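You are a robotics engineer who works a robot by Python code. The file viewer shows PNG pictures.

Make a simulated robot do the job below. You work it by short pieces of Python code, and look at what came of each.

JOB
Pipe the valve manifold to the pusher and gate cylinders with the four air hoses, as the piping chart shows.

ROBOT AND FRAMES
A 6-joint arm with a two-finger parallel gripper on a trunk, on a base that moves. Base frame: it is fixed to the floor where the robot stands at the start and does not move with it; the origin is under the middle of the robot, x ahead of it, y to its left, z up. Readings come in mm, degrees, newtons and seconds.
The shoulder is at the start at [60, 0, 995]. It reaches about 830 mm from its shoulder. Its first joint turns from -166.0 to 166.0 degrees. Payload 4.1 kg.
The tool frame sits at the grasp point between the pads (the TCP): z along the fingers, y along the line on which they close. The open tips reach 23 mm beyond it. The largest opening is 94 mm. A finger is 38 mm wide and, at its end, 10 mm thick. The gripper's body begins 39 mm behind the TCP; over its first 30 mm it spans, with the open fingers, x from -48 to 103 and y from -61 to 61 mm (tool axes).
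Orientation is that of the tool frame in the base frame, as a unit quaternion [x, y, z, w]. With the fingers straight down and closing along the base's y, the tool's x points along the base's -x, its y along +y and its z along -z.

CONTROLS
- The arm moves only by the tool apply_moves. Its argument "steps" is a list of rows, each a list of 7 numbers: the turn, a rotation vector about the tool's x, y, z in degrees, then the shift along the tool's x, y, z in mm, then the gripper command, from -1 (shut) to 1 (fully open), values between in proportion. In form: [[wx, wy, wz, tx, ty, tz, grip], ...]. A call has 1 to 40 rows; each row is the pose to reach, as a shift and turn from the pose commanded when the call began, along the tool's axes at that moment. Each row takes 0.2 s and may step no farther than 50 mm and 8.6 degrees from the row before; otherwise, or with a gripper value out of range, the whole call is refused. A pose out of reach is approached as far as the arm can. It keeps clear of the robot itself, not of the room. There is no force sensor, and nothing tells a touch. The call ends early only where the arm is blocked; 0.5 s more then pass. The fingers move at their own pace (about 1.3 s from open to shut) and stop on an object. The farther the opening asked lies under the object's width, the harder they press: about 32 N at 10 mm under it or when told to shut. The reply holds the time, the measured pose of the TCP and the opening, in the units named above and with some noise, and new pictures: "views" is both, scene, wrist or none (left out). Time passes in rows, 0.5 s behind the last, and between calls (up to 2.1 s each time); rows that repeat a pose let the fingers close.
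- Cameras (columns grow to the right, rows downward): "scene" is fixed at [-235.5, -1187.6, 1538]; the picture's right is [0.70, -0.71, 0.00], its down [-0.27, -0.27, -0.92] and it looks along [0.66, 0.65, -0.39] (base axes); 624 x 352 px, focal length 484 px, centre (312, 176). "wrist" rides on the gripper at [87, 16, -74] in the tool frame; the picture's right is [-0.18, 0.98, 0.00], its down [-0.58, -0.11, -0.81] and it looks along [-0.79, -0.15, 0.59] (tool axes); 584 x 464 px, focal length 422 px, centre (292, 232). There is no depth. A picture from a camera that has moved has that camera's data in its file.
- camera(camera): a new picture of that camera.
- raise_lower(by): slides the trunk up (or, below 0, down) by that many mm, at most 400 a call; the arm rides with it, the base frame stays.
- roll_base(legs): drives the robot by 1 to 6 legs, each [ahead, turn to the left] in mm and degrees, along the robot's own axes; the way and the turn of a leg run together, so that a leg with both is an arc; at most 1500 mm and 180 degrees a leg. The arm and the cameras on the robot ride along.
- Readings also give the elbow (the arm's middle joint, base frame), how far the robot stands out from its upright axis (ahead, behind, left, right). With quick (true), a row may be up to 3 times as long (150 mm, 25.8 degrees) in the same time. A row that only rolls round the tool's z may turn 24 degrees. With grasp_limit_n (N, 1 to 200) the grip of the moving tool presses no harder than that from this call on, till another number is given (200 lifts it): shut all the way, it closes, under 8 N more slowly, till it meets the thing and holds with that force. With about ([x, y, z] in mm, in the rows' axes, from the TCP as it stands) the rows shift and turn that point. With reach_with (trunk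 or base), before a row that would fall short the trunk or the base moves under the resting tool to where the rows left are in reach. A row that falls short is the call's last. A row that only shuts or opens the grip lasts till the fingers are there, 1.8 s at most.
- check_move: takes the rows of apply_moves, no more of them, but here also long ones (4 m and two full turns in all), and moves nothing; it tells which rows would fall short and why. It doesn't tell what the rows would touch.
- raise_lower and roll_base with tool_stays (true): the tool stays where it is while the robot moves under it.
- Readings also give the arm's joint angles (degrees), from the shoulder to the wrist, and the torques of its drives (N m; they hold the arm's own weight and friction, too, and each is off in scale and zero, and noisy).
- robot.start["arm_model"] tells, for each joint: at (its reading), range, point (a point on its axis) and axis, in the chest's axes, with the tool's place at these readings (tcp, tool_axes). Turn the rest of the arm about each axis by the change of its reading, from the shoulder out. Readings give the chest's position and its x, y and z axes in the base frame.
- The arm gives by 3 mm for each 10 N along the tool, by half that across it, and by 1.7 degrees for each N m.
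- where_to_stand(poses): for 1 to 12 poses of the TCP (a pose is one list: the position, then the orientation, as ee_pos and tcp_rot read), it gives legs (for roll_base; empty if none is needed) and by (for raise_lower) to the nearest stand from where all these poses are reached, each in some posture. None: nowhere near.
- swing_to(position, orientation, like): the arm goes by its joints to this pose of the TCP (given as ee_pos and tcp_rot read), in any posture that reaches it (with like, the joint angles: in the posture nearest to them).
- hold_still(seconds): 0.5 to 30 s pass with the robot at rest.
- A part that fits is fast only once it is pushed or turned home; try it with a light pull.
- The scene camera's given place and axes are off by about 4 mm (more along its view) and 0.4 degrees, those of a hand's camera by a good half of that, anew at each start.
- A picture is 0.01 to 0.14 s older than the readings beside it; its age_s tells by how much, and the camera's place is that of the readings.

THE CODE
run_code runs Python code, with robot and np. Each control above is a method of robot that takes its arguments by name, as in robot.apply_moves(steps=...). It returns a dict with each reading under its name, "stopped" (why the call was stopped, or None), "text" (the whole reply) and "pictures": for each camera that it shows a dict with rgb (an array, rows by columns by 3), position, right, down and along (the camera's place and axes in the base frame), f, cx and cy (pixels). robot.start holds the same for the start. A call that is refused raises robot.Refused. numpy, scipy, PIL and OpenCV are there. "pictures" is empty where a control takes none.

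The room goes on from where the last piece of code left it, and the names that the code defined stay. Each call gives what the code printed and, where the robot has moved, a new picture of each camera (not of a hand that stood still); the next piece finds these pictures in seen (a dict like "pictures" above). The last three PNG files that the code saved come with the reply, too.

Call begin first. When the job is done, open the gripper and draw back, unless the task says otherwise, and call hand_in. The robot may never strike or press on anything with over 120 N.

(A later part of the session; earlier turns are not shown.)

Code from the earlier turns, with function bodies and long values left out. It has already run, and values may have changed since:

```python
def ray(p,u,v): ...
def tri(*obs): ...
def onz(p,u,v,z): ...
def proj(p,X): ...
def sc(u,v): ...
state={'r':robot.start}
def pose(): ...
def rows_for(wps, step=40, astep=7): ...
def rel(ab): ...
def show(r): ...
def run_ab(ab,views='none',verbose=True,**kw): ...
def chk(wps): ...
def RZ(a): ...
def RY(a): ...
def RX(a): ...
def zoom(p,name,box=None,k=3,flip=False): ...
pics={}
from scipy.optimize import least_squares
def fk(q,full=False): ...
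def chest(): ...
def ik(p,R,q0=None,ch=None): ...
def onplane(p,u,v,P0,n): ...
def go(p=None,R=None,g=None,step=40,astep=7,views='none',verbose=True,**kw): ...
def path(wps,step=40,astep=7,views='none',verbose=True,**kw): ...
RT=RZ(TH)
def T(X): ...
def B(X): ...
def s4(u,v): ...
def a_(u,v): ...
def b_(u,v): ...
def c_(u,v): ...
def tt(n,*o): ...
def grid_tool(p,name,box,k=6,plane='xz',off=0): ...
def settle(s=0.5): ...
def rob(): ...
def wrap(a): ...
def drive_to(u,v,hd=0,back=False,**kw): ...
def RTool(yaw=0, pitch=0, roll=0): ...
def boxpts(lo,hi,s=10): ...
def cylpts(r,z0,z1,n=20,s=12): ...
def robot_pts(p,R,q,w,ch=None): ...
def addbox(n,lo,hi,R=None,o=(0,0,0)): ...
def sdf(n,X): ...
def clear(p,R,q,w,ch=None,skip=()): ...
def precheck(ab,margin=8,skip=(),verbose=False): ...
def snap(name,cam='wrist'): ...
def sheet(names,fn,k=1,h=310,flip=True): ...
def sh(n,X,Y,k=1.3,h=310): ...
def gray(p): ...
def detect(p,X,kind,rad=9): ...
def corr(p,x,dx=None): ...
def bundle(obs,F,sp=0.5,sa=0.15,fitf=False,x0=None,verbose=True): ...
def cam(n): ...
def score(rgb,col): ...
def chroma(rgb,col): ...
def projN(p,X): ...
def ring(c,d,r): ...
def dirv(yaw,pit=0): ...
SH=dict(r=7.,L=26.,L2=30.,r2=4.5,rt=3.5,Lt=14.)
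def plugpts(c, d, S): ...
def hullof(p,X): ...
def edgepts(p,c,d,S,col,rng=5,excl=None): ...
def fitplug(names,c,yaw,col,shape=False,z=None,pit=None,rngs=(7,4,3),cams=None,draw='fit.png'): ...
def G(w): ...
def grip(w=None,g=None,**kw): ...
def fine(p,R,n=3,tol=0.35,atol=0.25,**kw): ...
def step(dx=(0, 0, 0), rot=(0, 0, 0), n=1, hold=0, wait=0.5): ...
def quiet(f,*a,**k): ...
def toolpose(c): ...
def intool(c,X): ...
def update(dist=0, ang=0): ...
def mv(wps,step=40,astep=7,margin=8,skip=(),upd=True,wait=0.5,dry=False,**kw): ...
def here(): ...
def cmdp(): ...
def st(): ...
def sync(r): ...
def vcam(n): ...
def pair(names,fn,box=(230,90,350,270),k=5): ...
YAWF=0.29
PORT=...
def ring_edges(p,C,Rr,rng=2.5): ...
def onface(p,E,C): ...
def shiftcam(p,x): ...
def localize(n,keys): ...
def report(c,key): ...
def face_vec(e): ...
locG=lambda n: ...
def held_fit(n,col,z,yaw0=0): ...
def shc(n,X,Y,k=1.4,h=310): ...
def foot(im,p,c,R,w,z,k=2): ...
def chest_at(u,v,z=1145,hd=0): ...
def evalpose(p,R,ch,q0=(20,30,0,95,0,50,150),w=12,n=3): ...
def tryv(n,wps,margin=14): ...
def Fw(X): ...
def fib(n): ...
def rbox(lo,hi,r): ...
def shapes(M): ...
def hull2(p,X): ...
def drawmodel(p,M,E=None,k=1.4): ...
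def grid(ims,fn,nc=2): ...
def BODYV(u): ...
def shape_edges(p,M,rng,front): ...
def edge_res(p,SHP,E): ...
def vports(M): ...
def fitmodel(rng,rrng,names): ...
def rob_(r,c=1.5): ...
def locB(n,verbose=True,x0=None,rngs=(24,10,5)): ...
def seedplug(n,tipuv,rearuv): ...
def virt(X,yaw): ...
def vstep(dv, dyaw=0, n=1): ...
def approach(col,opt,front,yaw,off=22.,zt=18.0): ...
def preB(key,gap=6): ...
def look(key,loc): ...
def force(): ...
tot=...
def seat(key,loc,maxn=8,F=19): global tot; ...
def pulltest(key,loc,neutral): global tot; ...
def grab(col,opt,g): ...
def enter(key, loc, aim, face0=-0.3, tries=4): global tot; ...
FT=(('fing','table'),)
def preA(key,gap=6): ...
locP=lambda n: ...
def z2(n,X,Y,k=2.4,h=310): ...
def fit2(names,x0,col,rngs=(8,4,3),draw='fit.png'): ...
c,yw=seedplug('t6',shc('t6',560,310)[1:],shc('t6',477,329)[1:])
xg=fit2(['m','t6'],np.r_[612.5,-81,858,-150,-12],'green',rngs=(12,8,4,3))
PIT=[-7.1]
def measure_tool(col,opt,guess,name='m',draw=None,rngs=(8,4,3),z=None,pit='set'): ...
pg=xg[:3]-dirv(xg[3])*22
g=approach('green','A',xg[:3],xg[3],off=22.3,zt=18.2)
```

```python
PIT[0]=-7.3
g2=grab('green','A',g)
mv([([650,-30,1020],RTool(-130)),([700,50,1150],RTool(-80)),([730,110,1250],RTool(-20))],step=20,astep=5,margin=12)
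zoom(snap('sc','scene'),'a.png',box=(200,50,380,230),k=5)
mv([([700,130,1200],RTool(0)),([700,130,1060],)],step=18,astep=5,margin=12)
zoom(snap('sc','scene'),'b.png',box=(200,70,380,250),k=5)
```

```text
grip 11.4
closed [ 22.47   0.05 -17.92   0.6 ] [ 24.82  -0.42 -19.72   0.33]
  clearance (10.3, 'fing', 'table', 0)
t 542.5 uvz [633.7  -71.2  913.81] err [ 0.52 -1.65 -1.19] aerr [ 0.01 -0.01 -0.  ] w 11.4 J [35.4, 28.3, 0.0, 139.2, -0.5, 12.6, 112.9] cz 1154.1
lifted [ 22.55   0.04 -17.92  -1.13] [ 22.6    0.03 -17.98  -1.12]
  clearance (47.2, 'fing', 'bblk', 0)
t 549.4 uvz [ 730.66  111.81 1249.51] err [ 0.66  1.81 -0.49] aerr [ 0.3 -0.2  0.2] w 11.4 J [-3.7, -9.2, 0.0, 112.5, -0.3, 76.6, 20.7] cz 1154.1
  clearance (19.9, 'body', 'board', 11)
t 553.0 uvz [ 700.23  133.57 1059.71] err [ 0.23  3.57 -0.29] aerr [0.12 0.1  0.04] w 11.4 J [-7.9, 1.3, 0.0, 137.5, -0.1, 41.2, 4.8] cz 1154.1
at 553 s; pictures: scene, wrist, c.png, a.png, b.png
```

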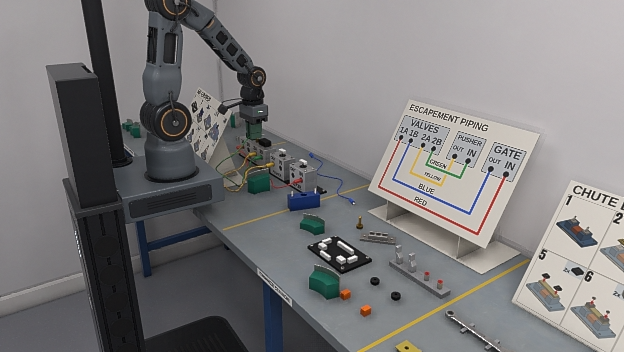

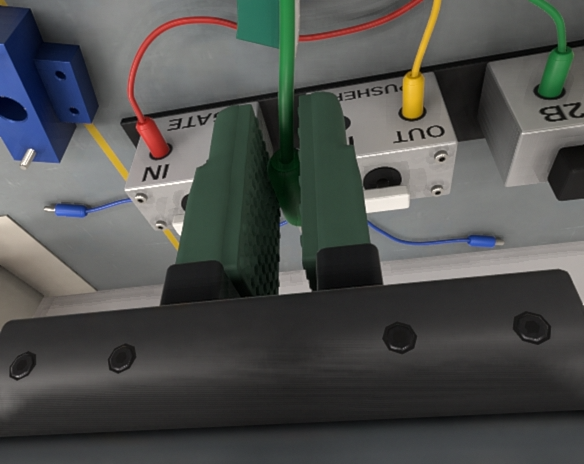

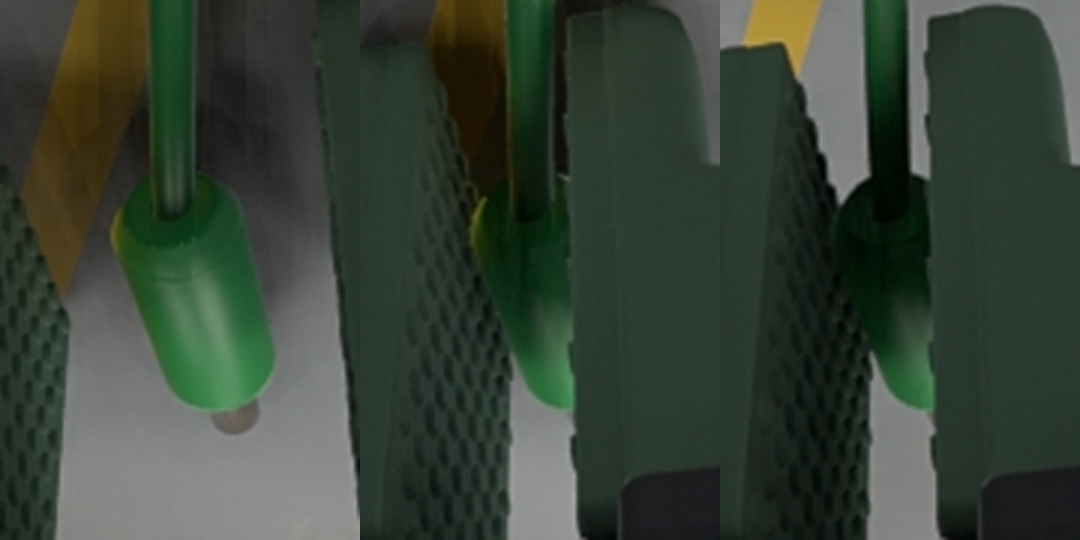

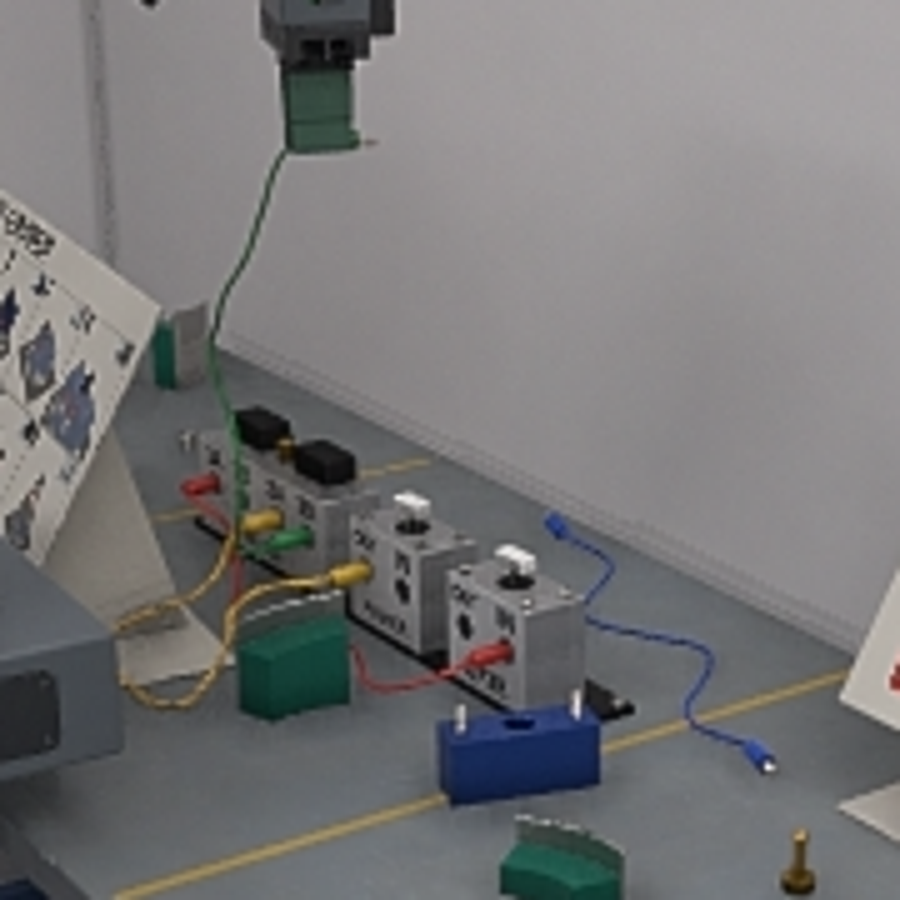

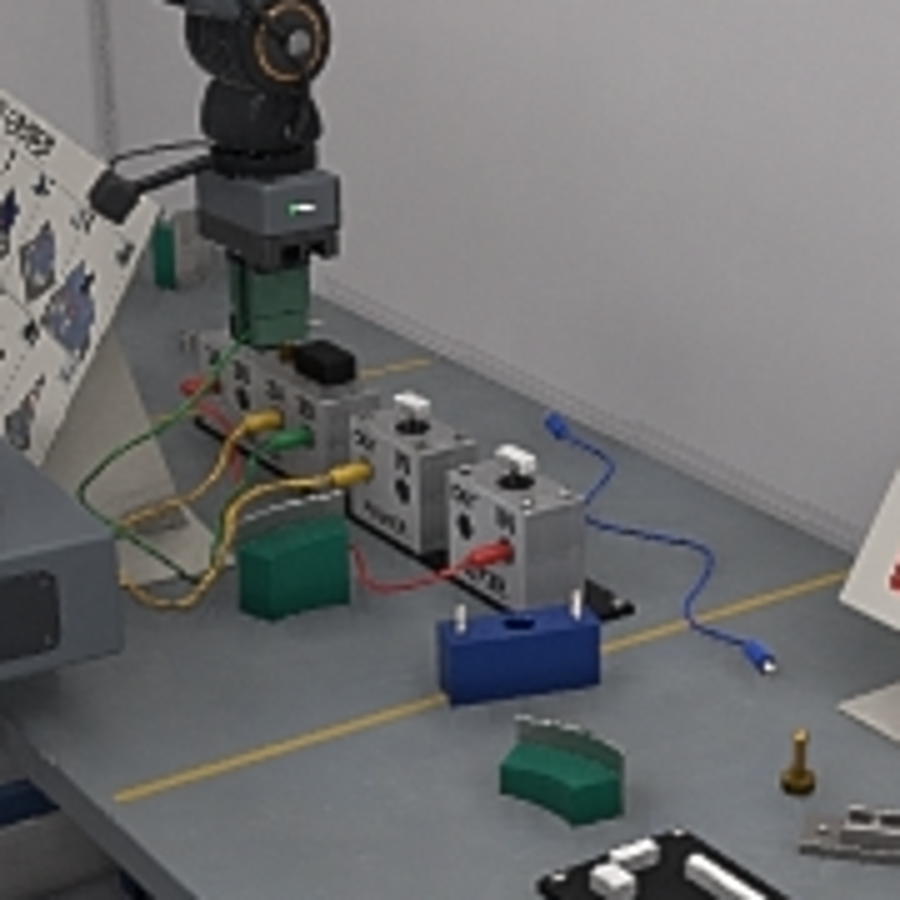

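```python
def sh13(n,X,Y): return (cam(n),584-(X%(584*1.3))/1.3,310-(Y%(310*1.3))/1.3)
tt('wall top rear',(cam('c2'),584-497/2,464-692/2),sh13('c4',1047,322),sh13('c8',493,225),shc('t7',1207,177),shc('k4',0,0)[:1]+((1206-817.6)/1.4,199/1.4))
tt('wall bottom rear',sh13('c8',473,297),sh13('c9',1236,152))
tt('body bottom rear R',sh13('c8',447,247),sh13('c9',1189,125))
tt('wall top front',(cam('c2'),584-172/2,464-910/2),shc('t7',1084,230),(cam('k4'),(1082-817.6)/1.4,196/1.4))
for X,Y in [(440,707),(380,735),(300,785),(230,850)]: print(T(onz(cam('c2'),584-X/2,464-Y/2,920)))
```

```text
wall top rear [744.68 125.   919.86] [1.34, 1.05, 1.33, 0.44, 1.67]
wall bottom rear [744.03 125.53 850.11] [0.46, 0.46]
body bottom rear R [730.63  97.29 849.24] [0.02, 0.02]
wall top front [663.58 130.36 911.66] [1.3, 1.06, 0.33]
[730.07 130.8  920.  ]
[714.86 133.41 920.  ]
[694.53 133.66 920.  ]
[676.49 129.2  920.  ]
at 553 s; pictures: none, as the robot has not moved
```

```python
addbox('gblk',[660,92,852],[746,126,921]);addbox('gblkw',[665,120,852],[736,135,921])
a=np.radians(7.3);HELD=dict(front=np.array([-22.7,-0.1,18.15]),dir=np.array([-np.cos(a),0,np.sin(a)]))
RP=RTool(YAWF,7.3);Rb=RT.inv()*RP;print(Rb.apply(HELD['dir']))
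def tcp_for(key,e): return PORT[key]+face_vec(e)-Rb.apply(HELD['front']+12*HELD['dir'])
mv([([740,145,1010],RP),(tcp_for('PI',[-7,4,50]),)],margin=8,step=12)
locP=lambda n:localize(n,['GO','PI','PO','2B'])
e=look('PI',locP)
step(face_vec([-5-e[0],4-e[1],30-e[2]]),n=3);e=look('PI',locP)
zoom(snap('sc','scene'),'b.png',box=(200,100,340,230),k=7)
```

```text
[ 1.    0.01 -0.  ]
  clearance (19.1, 'fing', 'gblk', 10)
t 556.1 uvz [760.58 148.21 966.01] err [-0.73 -1.77  1.34] aerr [-0.1  -0.29 -0.1 ] w 11.4 J [-9.6, 22.5, 0.0, 132.0, -1.9, 18.1, 7.9] cz 1154.1
  loc {'GO': 72, 'PI': 5, 'PO': 10, '2B': 0} shift [-0.1  -0.1  -0.08  0.01 -0.06 -0.02] sd [0.29 0.39 0.3 ] res 0.051
  tip-port (in,left,up) [-7.92  1.87 50.57] front gap 19.92 axis yaw,pitch [-0.    0.18]
     loc TCP [760.35 147.78 965.12] ee [760.58 148.21 966.01] camraw [760.39 147.9  965.11] tau [-1.45, -13.13, 0.4, -4.07, 0.06, -0.03, -0.01]
  loc {'GO': 72, 'PI': 0, 'PO': 7, '2B': 0} shift [-1.01  0.29 -0.49  0.04 -0.02  0.05] sd [0.26 0.37 0.31] res 0.047
  tip-port (in,left,up) [-3.15  4.94 29.34] front gap 15.15 axis yaw,pitch [0.   0.22]
     loc TCP [765.1  150.87 943.87] ee [765.23 151.1  944.01] camraw [766.08 150.46 944.35] tau [-1.62, -13.25, 0.37, -3.86, 0.02, -0.11, 0.02]
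at 558 s; pictures: scene, wrist, b.png
```

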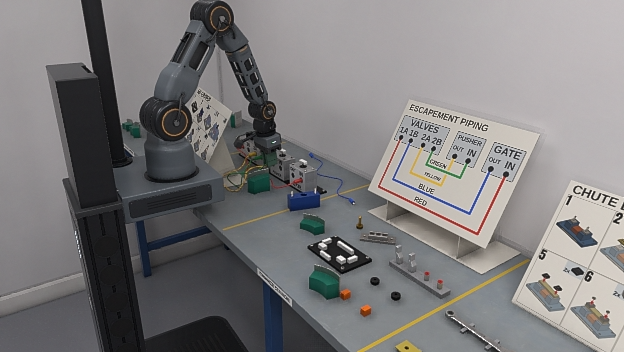

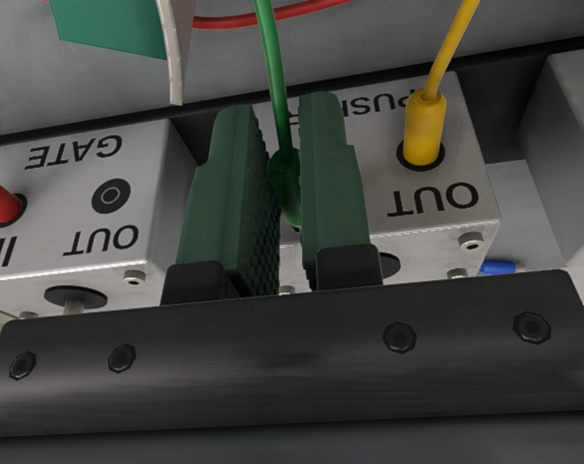

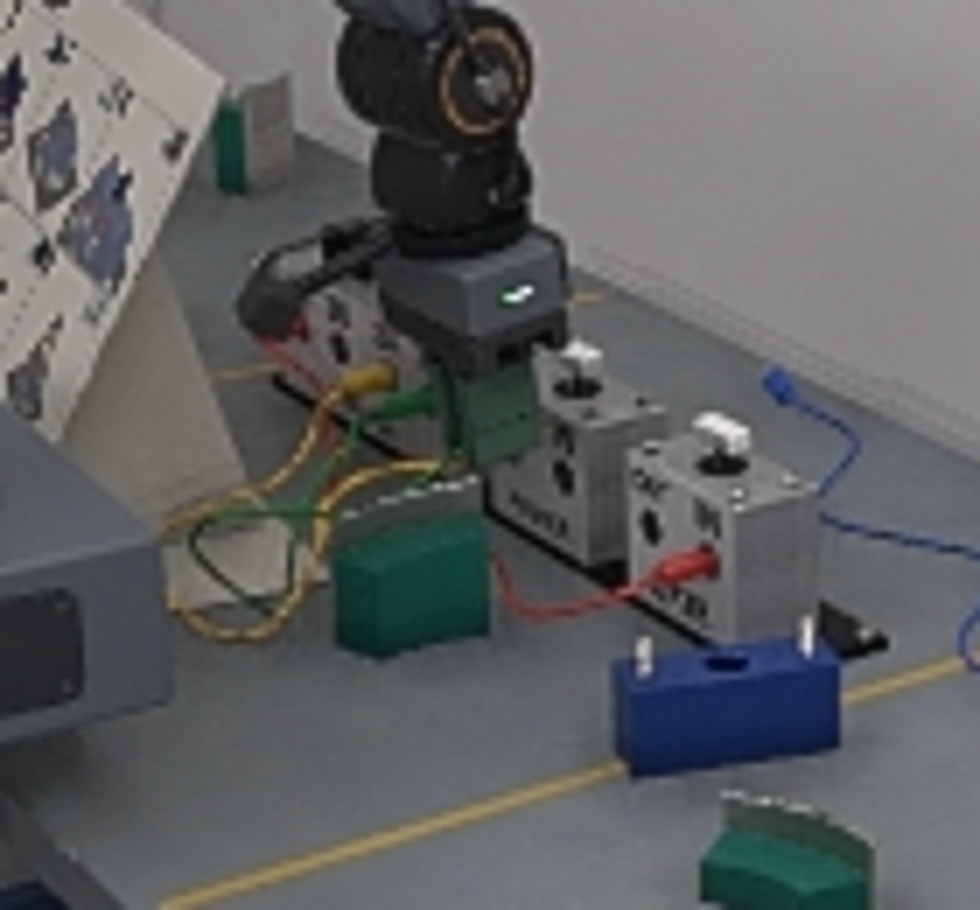

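```python
def enter(key,loc,aim,face0=-0.3,tries=4,gaps=(4.0,2.2)):
    global tot
    cum=np.zeros(3);offs=[]
    def do(d):
        nonlocal cum
        step(face_vec(d));cum=cum+np.array(d);e=quiet(look,key,loc);F=force()
        print('  d',np.array(d),'tip',e,'F',round(F,1));return e,F
    e=quiet(look,key,loc);print('  start',e);offs.append(e-cum)
    def est(): return np.mean(offs[-5:],0)+cum
    for gap in gaps:
        m=est();e,F=do([-gap-m[0],aim[0]-m[1],aim[1]-m[2]]);offs.append(e-cum)
    for t in range(tries):
        m=est();e,F=do([0.8-m[0],aim[0]-m[1],aim[1]-m[2]])
        if F<1.5 and e[0]<face0+1.5: offs.append(e-cum)
        e,F=do([2.5,0,0])
        if e[0]>face0+1.8:
            tot=est()[0];print('entered; tot',tot);return True
        m=est();e,F=do([-2.2-m[0],0,0]);offs.append(e-cum)
    return False
step(face_vec([-0.7,-0.8,-15]),n=3);e=look('PI',locP)
step(face_vec([-3.6-e[0],3.5-e[1],0.3-e[2]]),n=3);e=look('PI',locP)
ok=enter('PI',locP,(0.15,0.35),face0=-0.8,gaps=(2.8,2.2))
if ok: e=seat('PI',locP)
```

```text
loc {'GO': 72, 'PI': 0, 'PO': 15, '2B': 0} shift [ 0.56 -0.14 -0.15 -0.04 -0.08  0.1 ] sd [0.25 0.37 0.31] res 0.048
  tip-port (in,left,up) [-4.03  4.02 14.76] front gap 16.03 axis yaw,pitch [0.06 0.2 ]
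     loc TCP [764.22 149.92 929.3 ] ee [763.59 150.08 929.51] camraw [763.54 149.93 929.3 ] tau [-1.48, -14.14, 0.4, -3.5, 0.06, -0.04, -0.01]
  loc {'GO': 72, 'PI': 9, 'PO': 26, '2B': 0} shift [ 0.24  0.08 -0.84 -0.06 -0.04  0.12] sd [0.21 0.35 0.3 ] res 0.051
  tip-port (in,left,up) [-4.37  3.58  0.16] front gap 16.37 axis yaw,pitch [0.1  0.23]
     loc TCP [763.88 149.46 914.68] ee [763.86 149.73 915.81] camraw [763.55 149.23 915.41] tau [-1.51, -14.65, 0.38, -3.31, 0.05, -0.04, -0.01]
  start [-4.37  3.57  0.16]
  d [ 1.57 -3.42  0.19] tip [-2.15 -0.29  0.01] F 0.9
  d [0.27 0.22 0.17] tip [-2.14 -0.24  0.07] F 0.7
  d [2.98 0.13 0.09] tip [0.33 0.22 0.72] F 1.5
  d [2.5 0.  0. ] tip [1.71 0.24 0.72] F 4.2
entered; tot 3.1823342331407014
6.182334233140701 tip [4.49 0.22 0.76] F 5.0 ee [772.93 146.82 915.31]
9.1823342331407 tip [5.74 0.18 0.77] F 8.9 ee [773.92 145.88 915.41]
12.1823342331407 tip [8.67 0.2  0.8 ] F 7.9 ee [777.1  145.14 915.61]
15.1823342331407 tip [10.33  0.13  0.83] F 10.2 ee [778.3  146.38 916.01]
18.1823342331407 tip [10.43  0.14  0.8 ] F 15.5 ee [778.4  146.4  916.21]
20.1823342331407 tip [10.42  0.13  0.78] F 19.6 ee [778.42 146.3  916.31]
at 570 s; pictures: scene, wrist
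```

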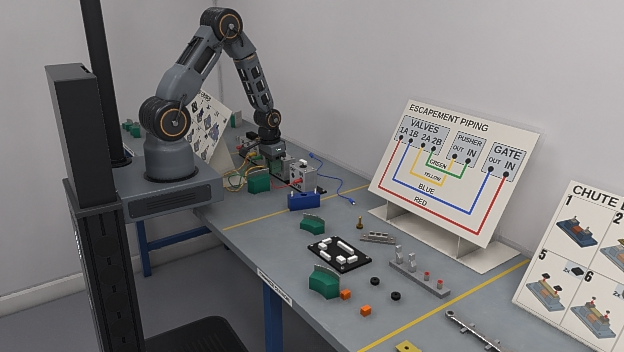

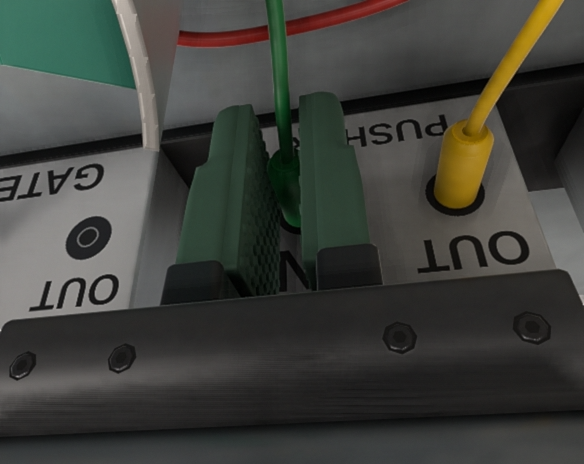

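```python
pulltest('PI',locP,10.8)
grip(w=26);snap('k7')
PIT[0]=0
c_=localize('k7',['GO','PI','PO'])
x=fitplug(['k7'],PORT['PI'].copy(),0.3,'green',pit=0,z=899.55,cams=[c_],draw='a.png',rngs=(4,3));print('green',x[:3]-PORT['PI'])
x=fitplug(['k7'],PORT['PO'].copy(),0.3,'yellow',pit=0,z=899.55,cams=[c_],draw=None,rngs=(4,3));print('yellow',x[:3]-PORT['PO'])
c=cmdp();mv([([c[0]-1,c[1]+1,c[2]+35],),([c[0]-1,c[1],1000],)],step=10,margin=0.5)
mv([([800,60,1080],RTool(-40),G(30)),([880,-70,1040],RTool(-95))],margin=15);snap('u1')
zoom(pics['k7'],'b.png',box=(100,50,520,300),k=3,flip=True)
```

```text
10.8 tip [10.43  0.16  0.84] tau6 -0.46
7.6 tip [10.3   0.22  0.85] tau6 0.85
13.8 tip [10.33  0.21  0.81] tau6 -1.65
10.8 tip [10.33  0.18  0.84] tau6 -0.28
grip 26.4
  loc {'GO': 72, 'PI': 16, 'PO': 17} shift [-0.2   0.11 -1.35 -0.01 -0.05  0.1 ] sd [0.21 0.27 0.27] res 0.077
green front [805.05 145.9  899.55] yaw,pitch [-0.25  0.  ] shape [ 6.26 24.45 27.8   4.6 ] n 93 med 0.24
green [-0.1 -0.2  0. ]
yellow front [804.32 195.98 899.55] yaw,pitch [0.49 0.  ] shape [ 6.41 24.45 27.8   4.6 ] n 148 med 0.16
yellow [-0.58 -0.12  0.  ]
  clearance (5.0, 'fing', 'push', 0)
t 579.7 uvz [777.54 146.65 999.21] err [-0.1  -0.47 -0.79] aerr [-0.18  0.04 -0.29] w 26.4 J [-9.2, 18.8, 0.0, 128.2, -1.3, 25.6, 6.5] cz 1153.4
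  clearance (21.5, 'cam', 'board', 0)
t 583.4 uvz [ 879.81  -70.46 1042.51] err [-0.19 -0.46  2.51] aerr [-0.07  0.09  0.04] w 30.6 J [17.8, 35.5, 0.0, 90.4, 0.1, 53.9, 74.0] cz 1153.4
at 583 s; pictures: scene, wrist, a.png, b.png
```

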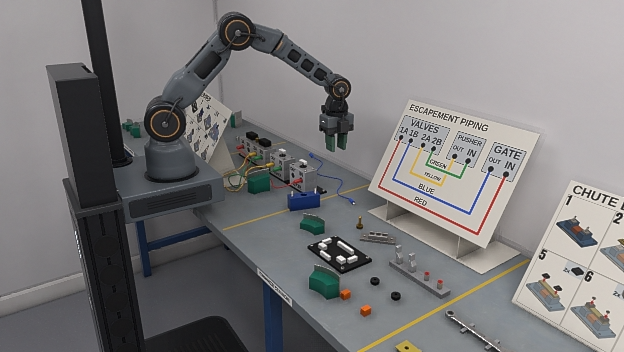

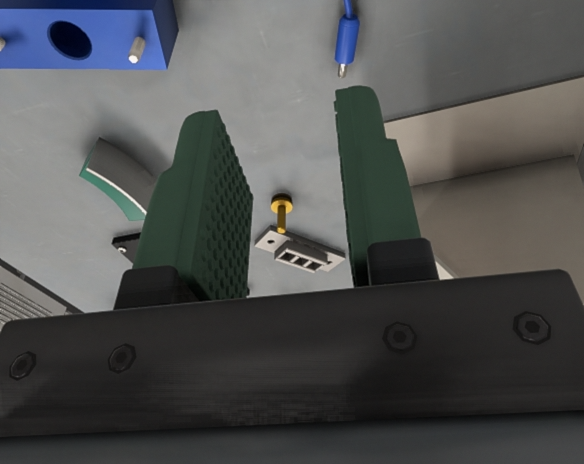

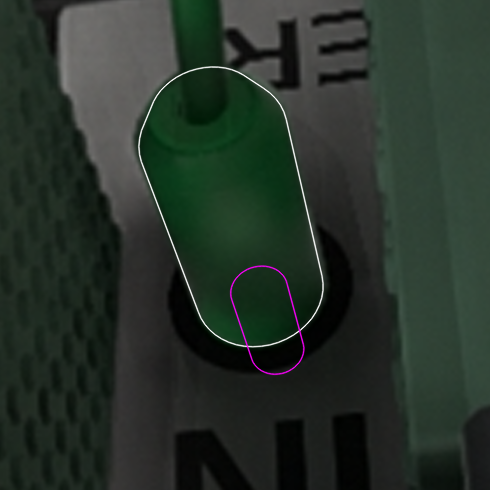

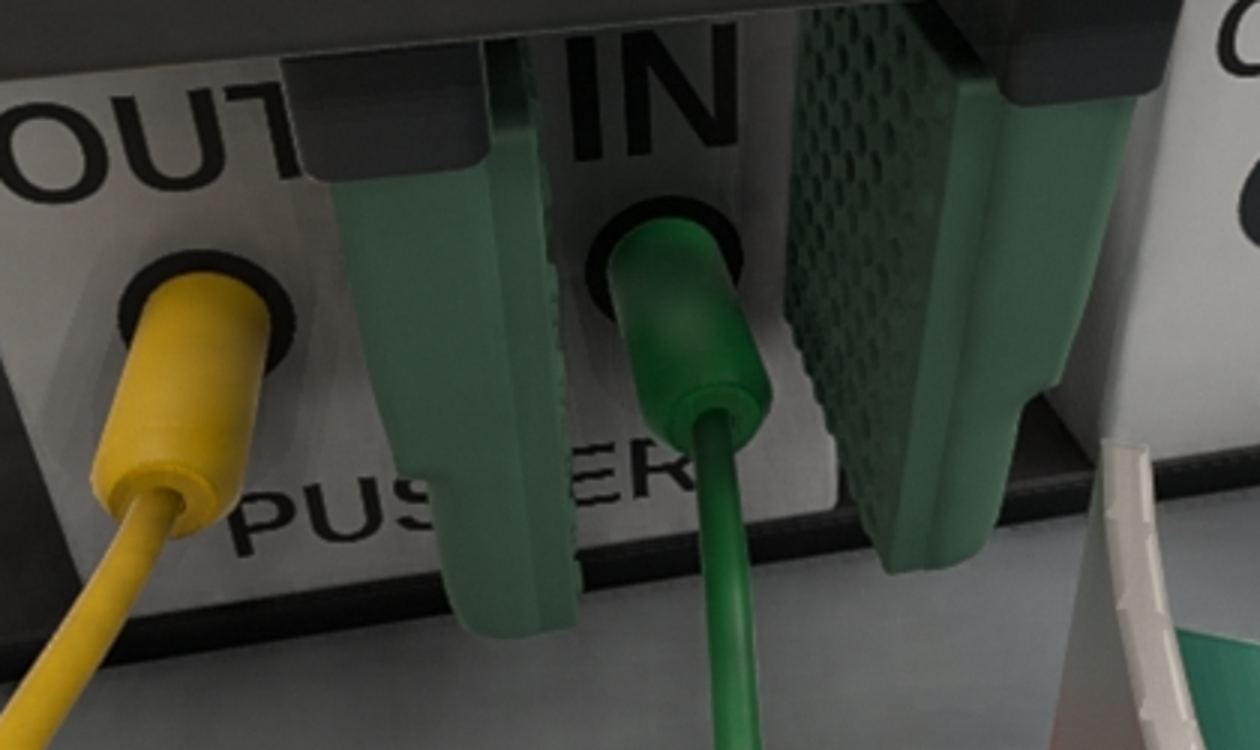

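```python
c,yw=seedplug('u1',(342,77),(349,16));print(c,yw)
pg=c-dirv(yw)*22
mv([([pg[0],pg[1],960],RTool(yw)),([pg[0],pg[1],915],)],margin=12,step=25);snap('u2')
x=fitplug(['u2'],c,yw,'blue',z=857.8,pit=0,rngs=(10,5,3),draw='a.png')
pg=x[:3]-dirv(x[3])*22;mv([([pg[0],pg[1],876],RTool(x[3]))],margin=8,skip=FT,dry=True)
g=approach('blue','A',x[:3],x[3],off=22.3,zt=18.2)
print('free pitch',measure_tool('blue','A',g,rngs=(4,3),pit=None))
```

```text
[ 895.09 -146.63  858.  ] -106.3590936478169
  clearance (27.0, 'wrist', 'chart', 4)
t 585.8 uvz [ 899.23 -125.86  916.31] err [-2.06 -0.34  1.31] aerr [ 0.04  0.16 -0.2 ] w 30.6 J [22.4, 55.6, 0.0, 78.4, 0.2, 46.0, 80.5] cz 1153.4
blue front [ 894.97 -146.38  857.8 ] yaw,pitch [-108.08   -0.  ] shape [ 6.26 24.45 27.8   4.6 ] n 133 med 0.1
  clearance (27.2, 'wrist', 'chart', 0)
  plug in hand [ 21.74  -1.86 -30.98   0.06] TCP [ 903.97 -125.1   888.11] [ 904.38 -125.82  887.68] tau [-1.54, -22.33, 0.4, -5.61, 0.07, 0.09, -0.02]
  plug in hand [ 22.62  -0.64 -19.97   0.03] TCP [ 903.13 -123.32  876.61] [ 902.41 -124.3   877.15] tau [-1.51, -22.29, 0.39, -5.67, 0.06, 0.09, -0.01]
  plug in hand [ 22.7   -0.68 -19.02   0.02] TCP [ 902.79 -124.19  876.81] [ 903.51 -124.15  876.11] tau [-1.46, -22.19, 0.36, -5.65, 0.07, 0.1, -0.01]
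free pitch [ 22.3   -0.63 -18.8   -0.11  -0.71]
at 590 s; pictures: scene, wrist, a.png, fit.png
```

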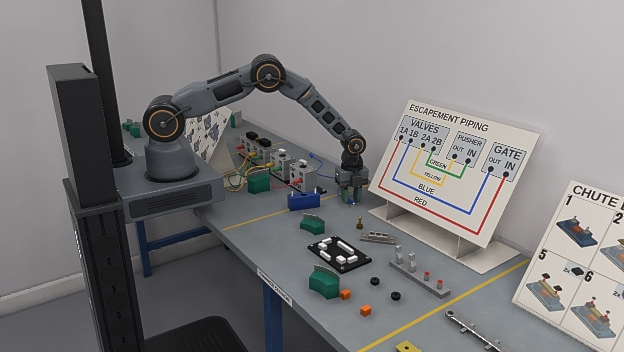

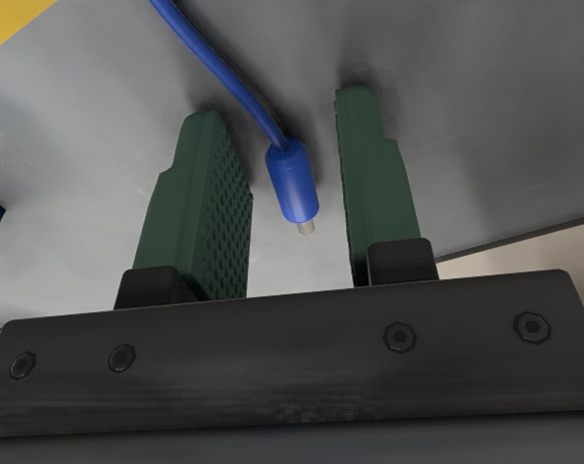

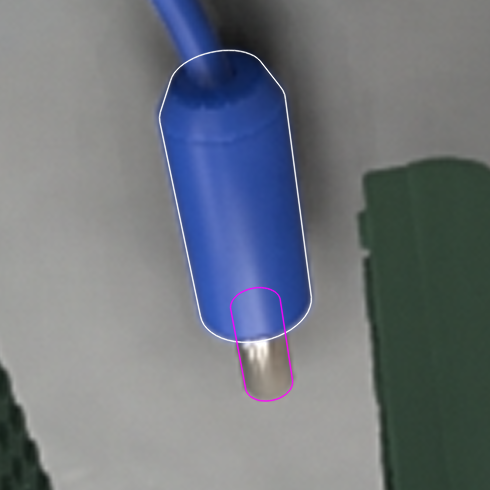

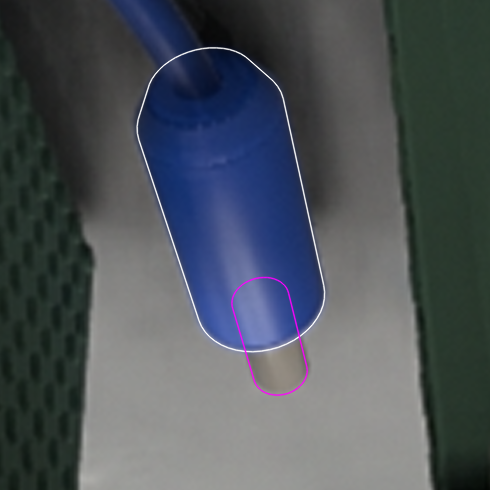

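```python
g2=grab('blue','A',g)
mv([([900,-70,1020],RTool(-100)),([830,20,1140],RTool(-65)),([730,30,1170],RTool(-40))],step=20,astep=5,margin=12)
zoom(snap('sc','scene'),'a.png',box=(220,60,380,230),k=5)
mv([([665,25,1170],RTool(-30))],step=12,astep=5,margin=12)
zoom(snap('sc','scene'),'b.png',box=(220,60,380,230),k=5)
```

```text
grip 11.6
closed [ 22.96  -0.14 -19.02   0.49] [ 23.01  -0.16 -19.07   0.5 ]
  clearance (11.1, 'fing', 'table', 0)
t 592.8 uvz [ 902.14 -125.64  914.41] err [ 0.48 -1.68 -0.59] aerr [0.13 0.06 0.19] w 11.6 J [22.2, 56.2, 0.0, 77.7, 0.2, 46.2, 82.7] cz 1153.4
lifted [ 23.26  -0.07 -19.02   0.76] [ 24.2   -0.39 -20.04   0.56]
  clearance (37.4, 'wrist', 'chart', 0)
t 598.2 uvz [ 730.34   29.91 1168.61] err [ 0.34 -0.09 -1.39] aerr [0.   0.   0.01] w 11.6 J [10.9, -3.9, 0.0, 121.3, 0.0, 62.5, 25.9] cz 1153.4
  clearance (133.3, 'cam', 'board', 0)
t 600.4 uvz [ 664.71   25.18 1169.41] err [-0.29  0.18 -0.59] aerr [ 0.11 -0.04 -0.05] w 11.6 J [15.0, -15.3, 0.0, 132.0, -0.1, 63.2, 11.9] cz 1153.4
at 600 s; pictures: scene, wrist, c.png, a.png, b.png
```

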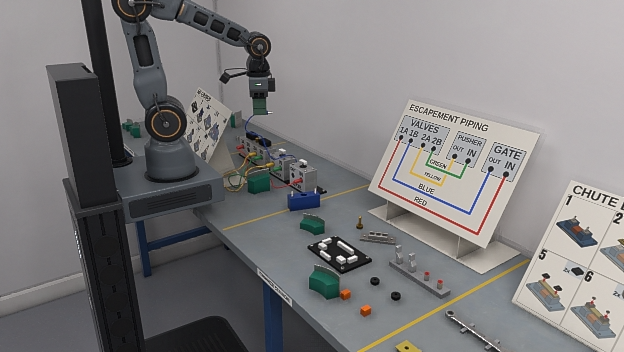

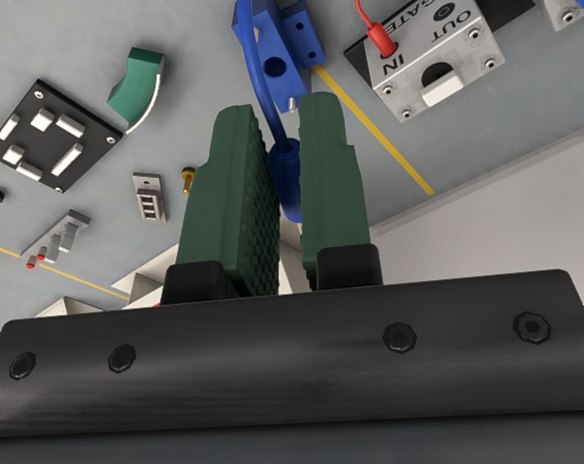

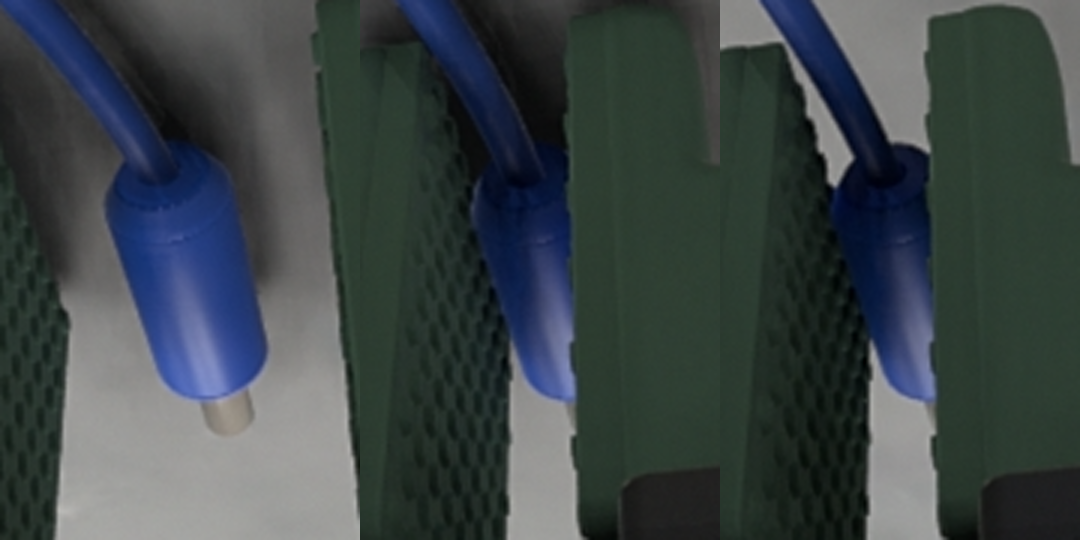

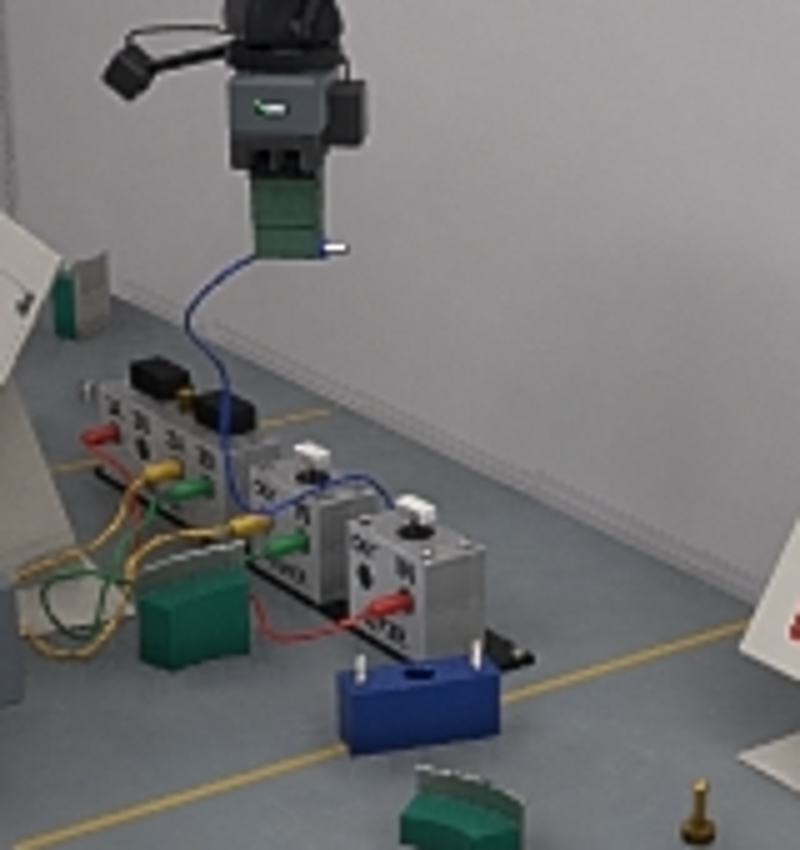

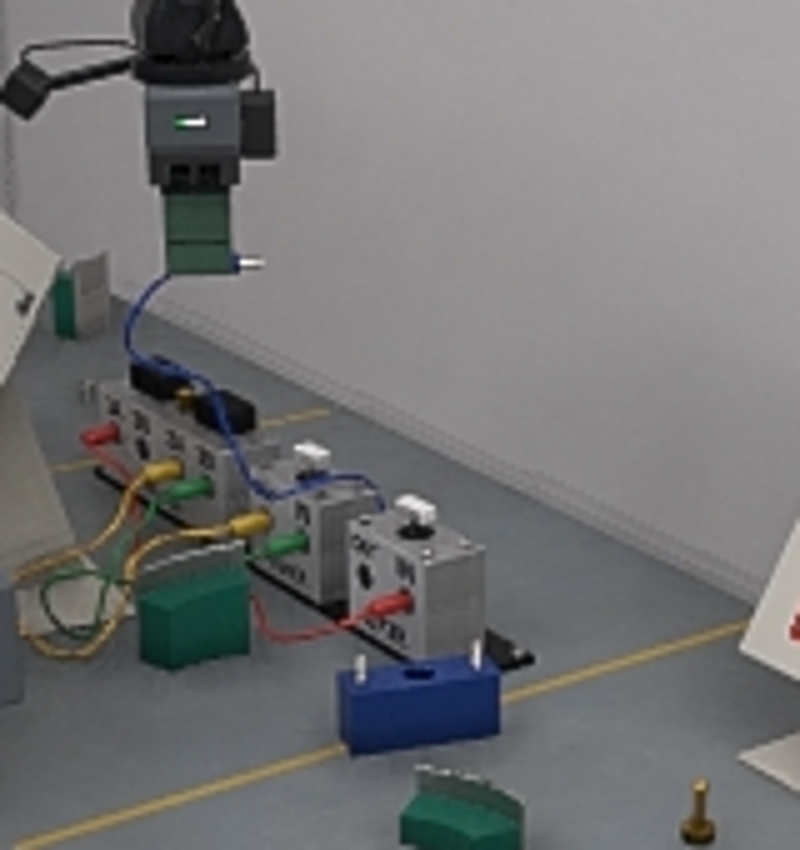

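```python
mv([([800,40,1190],RTool(10)),([870,50,1180],RTool(50,-10))],step=20,astep=5,margin=12);snap('u3')
zoom(pics['u3'],'a.png',box=(0,0,584,310),k=2.4,flip=True)
zoom(snap('sc','scene'),'b.png',box=(220,60,380,230),k=5)
```

```text
clearance (127.8, 'body', 'wall', 16)
t 604.7 uvz [ 870.43   52.67 1180.41] err [0.43 2.67 0.41] aerr [0.21 0.2  0.2 ] w 11.6 J [0.9, 22.2, 0.0, 86.8, -8.5, 77.0, -51.6] cz 1153.4
at 605 s; pictures: scene, wrist, a.png, b.png
```

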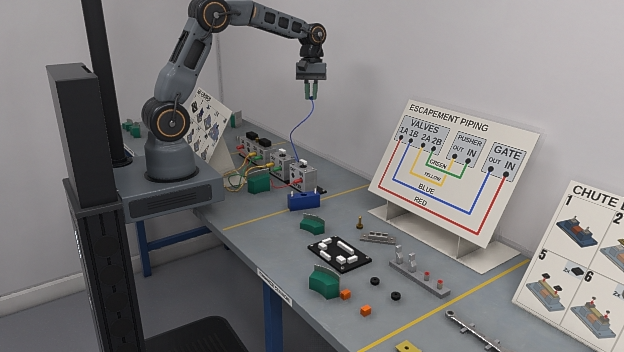

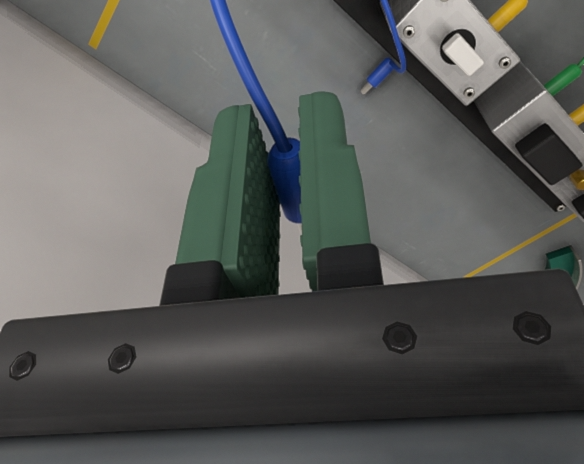

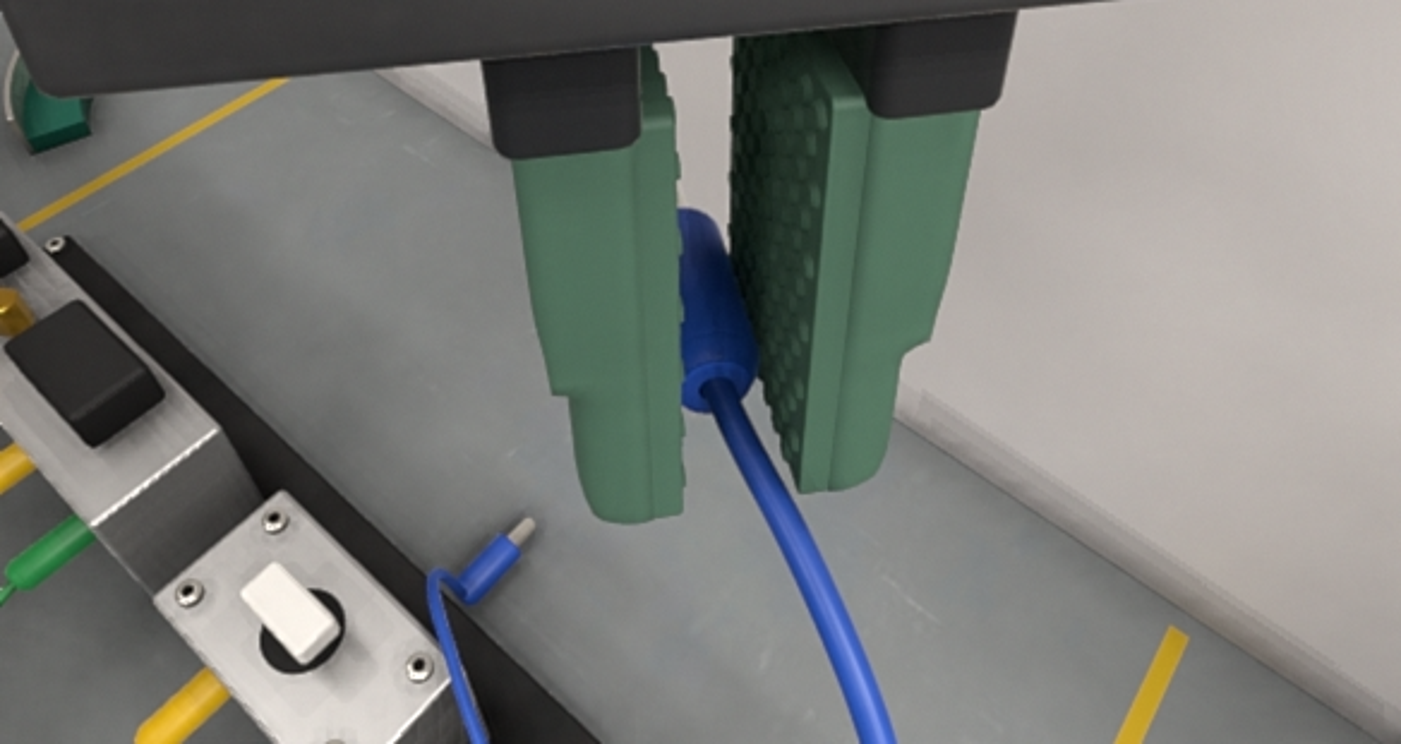

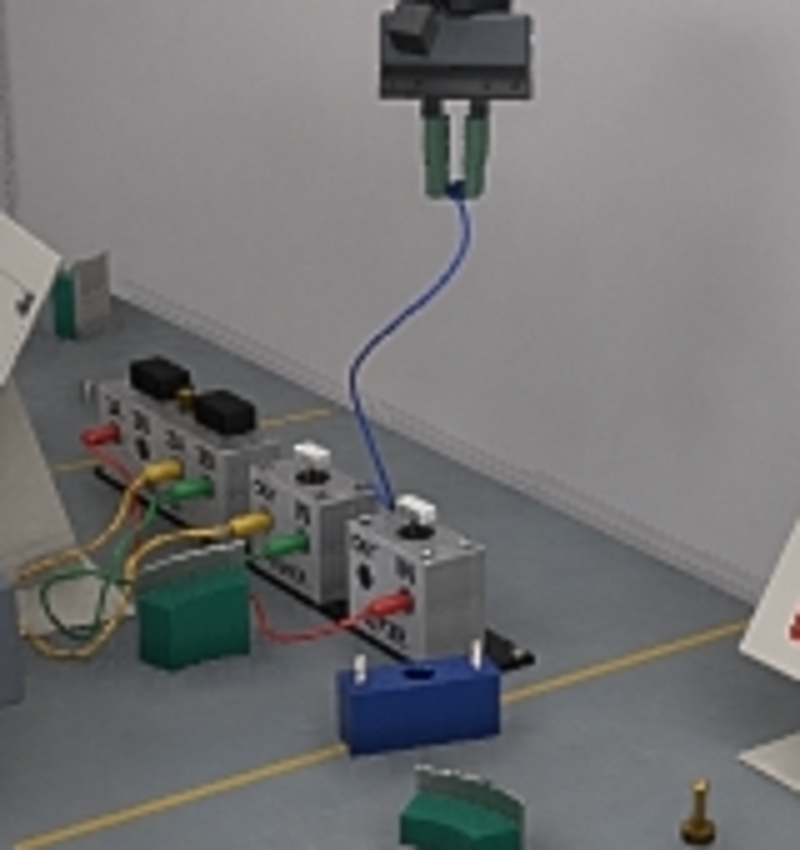

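```python
print(seedplug('u3',z2('u3',533,520)[1:],z2('u3',463,598)[1:]))
for uu in (763,781): print(evalpose([uu,381,919],RTool(180),chest(),q0=(-40,40,0,110,0,30,-140),n=4))
for cv in (250,290): print(cv,evalpose([763,381,919],RTool(180),chest_at(350,cv,1154),q0=(-20,40,0,110,0,30,-160),n=4))
up=[([900,130,1250],RTool(20,15)),([910,150,1380],RTool(10,35)),([910,150,1490],RTool(10,45)),([780,0,1490],RTool(0,35)),([640,-130,1480],RTool(-10,25)),([620,-150,1380],RTool(-10,15))]
mv(up,dry=True)
```

```text
(array([910.63, 172.27, 858.  ]), np.float64(3.2899619569644223))
(array([ -41.,   42.,    0.,  105.,    0.,   33., -143.]), 0.0, [(11.9, 'fore', 'board'), (15.6, 'wrist', 'board'), (20.5, 'fing', 'valv'), (22.0, 'cam', 'sol')])
(array([ -39.,   44.,    0.,  102.,    0.,   34., -144.]), 0.0, [(2.5, 'fing', 'valv'), (7.1, 'body', 'sol'), (16.0, 'fing', 'sol'), (23.0, 'body', 'valv')])
250 (array([ -20.,   35.,    0.,  122.,    0.,   24., -160.]), 0.0, [(18.8, 'fore', 'board'), (20.5, 'fing', 'valv'), (21.8, 'wrist', 'board'), (22.0, 'cam', 'sol')])
290 (array([ -14.,   34.,    0.,  124.,    0.,   22., -166.]), 0.0, [(20.5, 'fing', 'valv'), (21.0, 'fore', 'board'), (22.0, 'cam', 'sol'), (24.2, 'wrist', 'board')])
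  clearance (124.6, 'fing', 'wall', 12)
at 605 s; pictures: none, as the robot has not moved
```

```python
mv([([900,120,1250],RTool(20,15)),([925,140,1380],RTool(5,35)),([925,130,1490],RTool(0,48))],step=18,astep=4,margin=12,wait=1.5)
zoom(snap('sc','scene'),'b.png',box=(220,0,400,230),k=4)
```

```text
clearance (111.6, 'fing', 'wall', 21)
t 612.2 uvz [ 924.03  129.   1489.81] err [-0.97 -1.   -0.19] aerr [-0.07  0.01 -0.2 ] w 11.6 J [-6.0, 8.4, 0.0, 61.5, -2.3, 62.3, 2.7] cz 1153.4
at 613 s; pictures: scene, wrist, b.png
```

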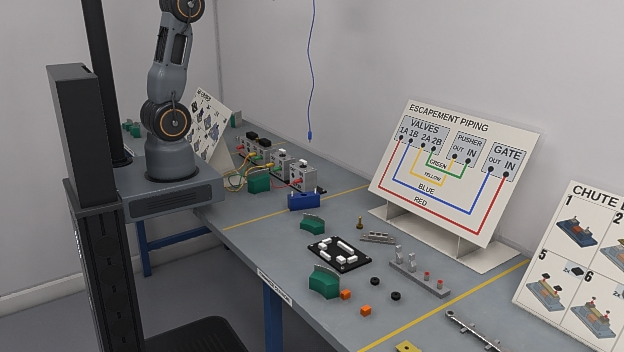

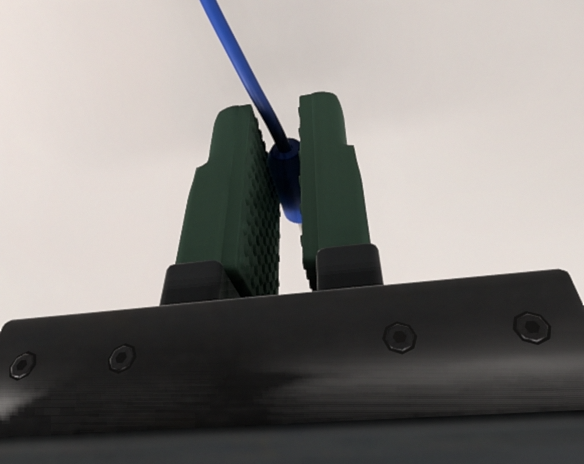

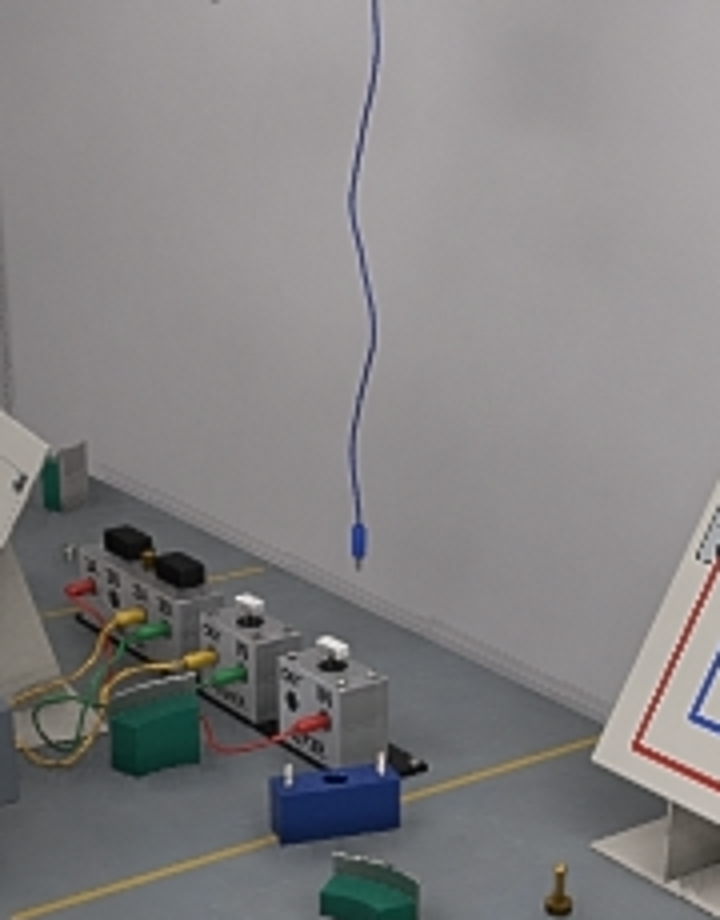

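```python
mv([([880,-60,1490],RTool(-15,46)),([720,-150,1490],RTool(-35,35)),([580,-215,1480],RTool(-50,28))],step=14,astep=4,margin=12,wait=2)
p=snap('sc','scene');zoom(p,'a.png',box=(180,0,400,300),k=3)
mv([([578,-212,1385],RTool(-50,18))],step=12,astep=4,margin=12,wait=1.5)
p=snap('sc','scene');zoom(p,'b.png',box=(180,0,400,300),k=3)
```

```text
clearance (115.4, 'fing', 'wall', 0)
t 624.0 uvz [ 579.61 -216.86 1480.81] err [-0.39 -1.86  0.81] aerr [0.12 0.09 0.1 ] w 11.6 J [62.7, -7.7, 0.0, 74.2, 7.3, 86.6, -14.6] cz 1153.4
  clearance (208.4, 'upper', 'board', 7)
t 629.2 uvz [ 577.89 -211.38 1384.61] err [-0.11  0.62 -0.39] aerr [-0.16 -0.14  0.08] w 11.6 J [61.2, -10.1, 0.0, 91.9, 4.7, 80.6, -14.4] cz 1153.4
at 629 s; pictures: scene, wrist, a.png, b.png
```

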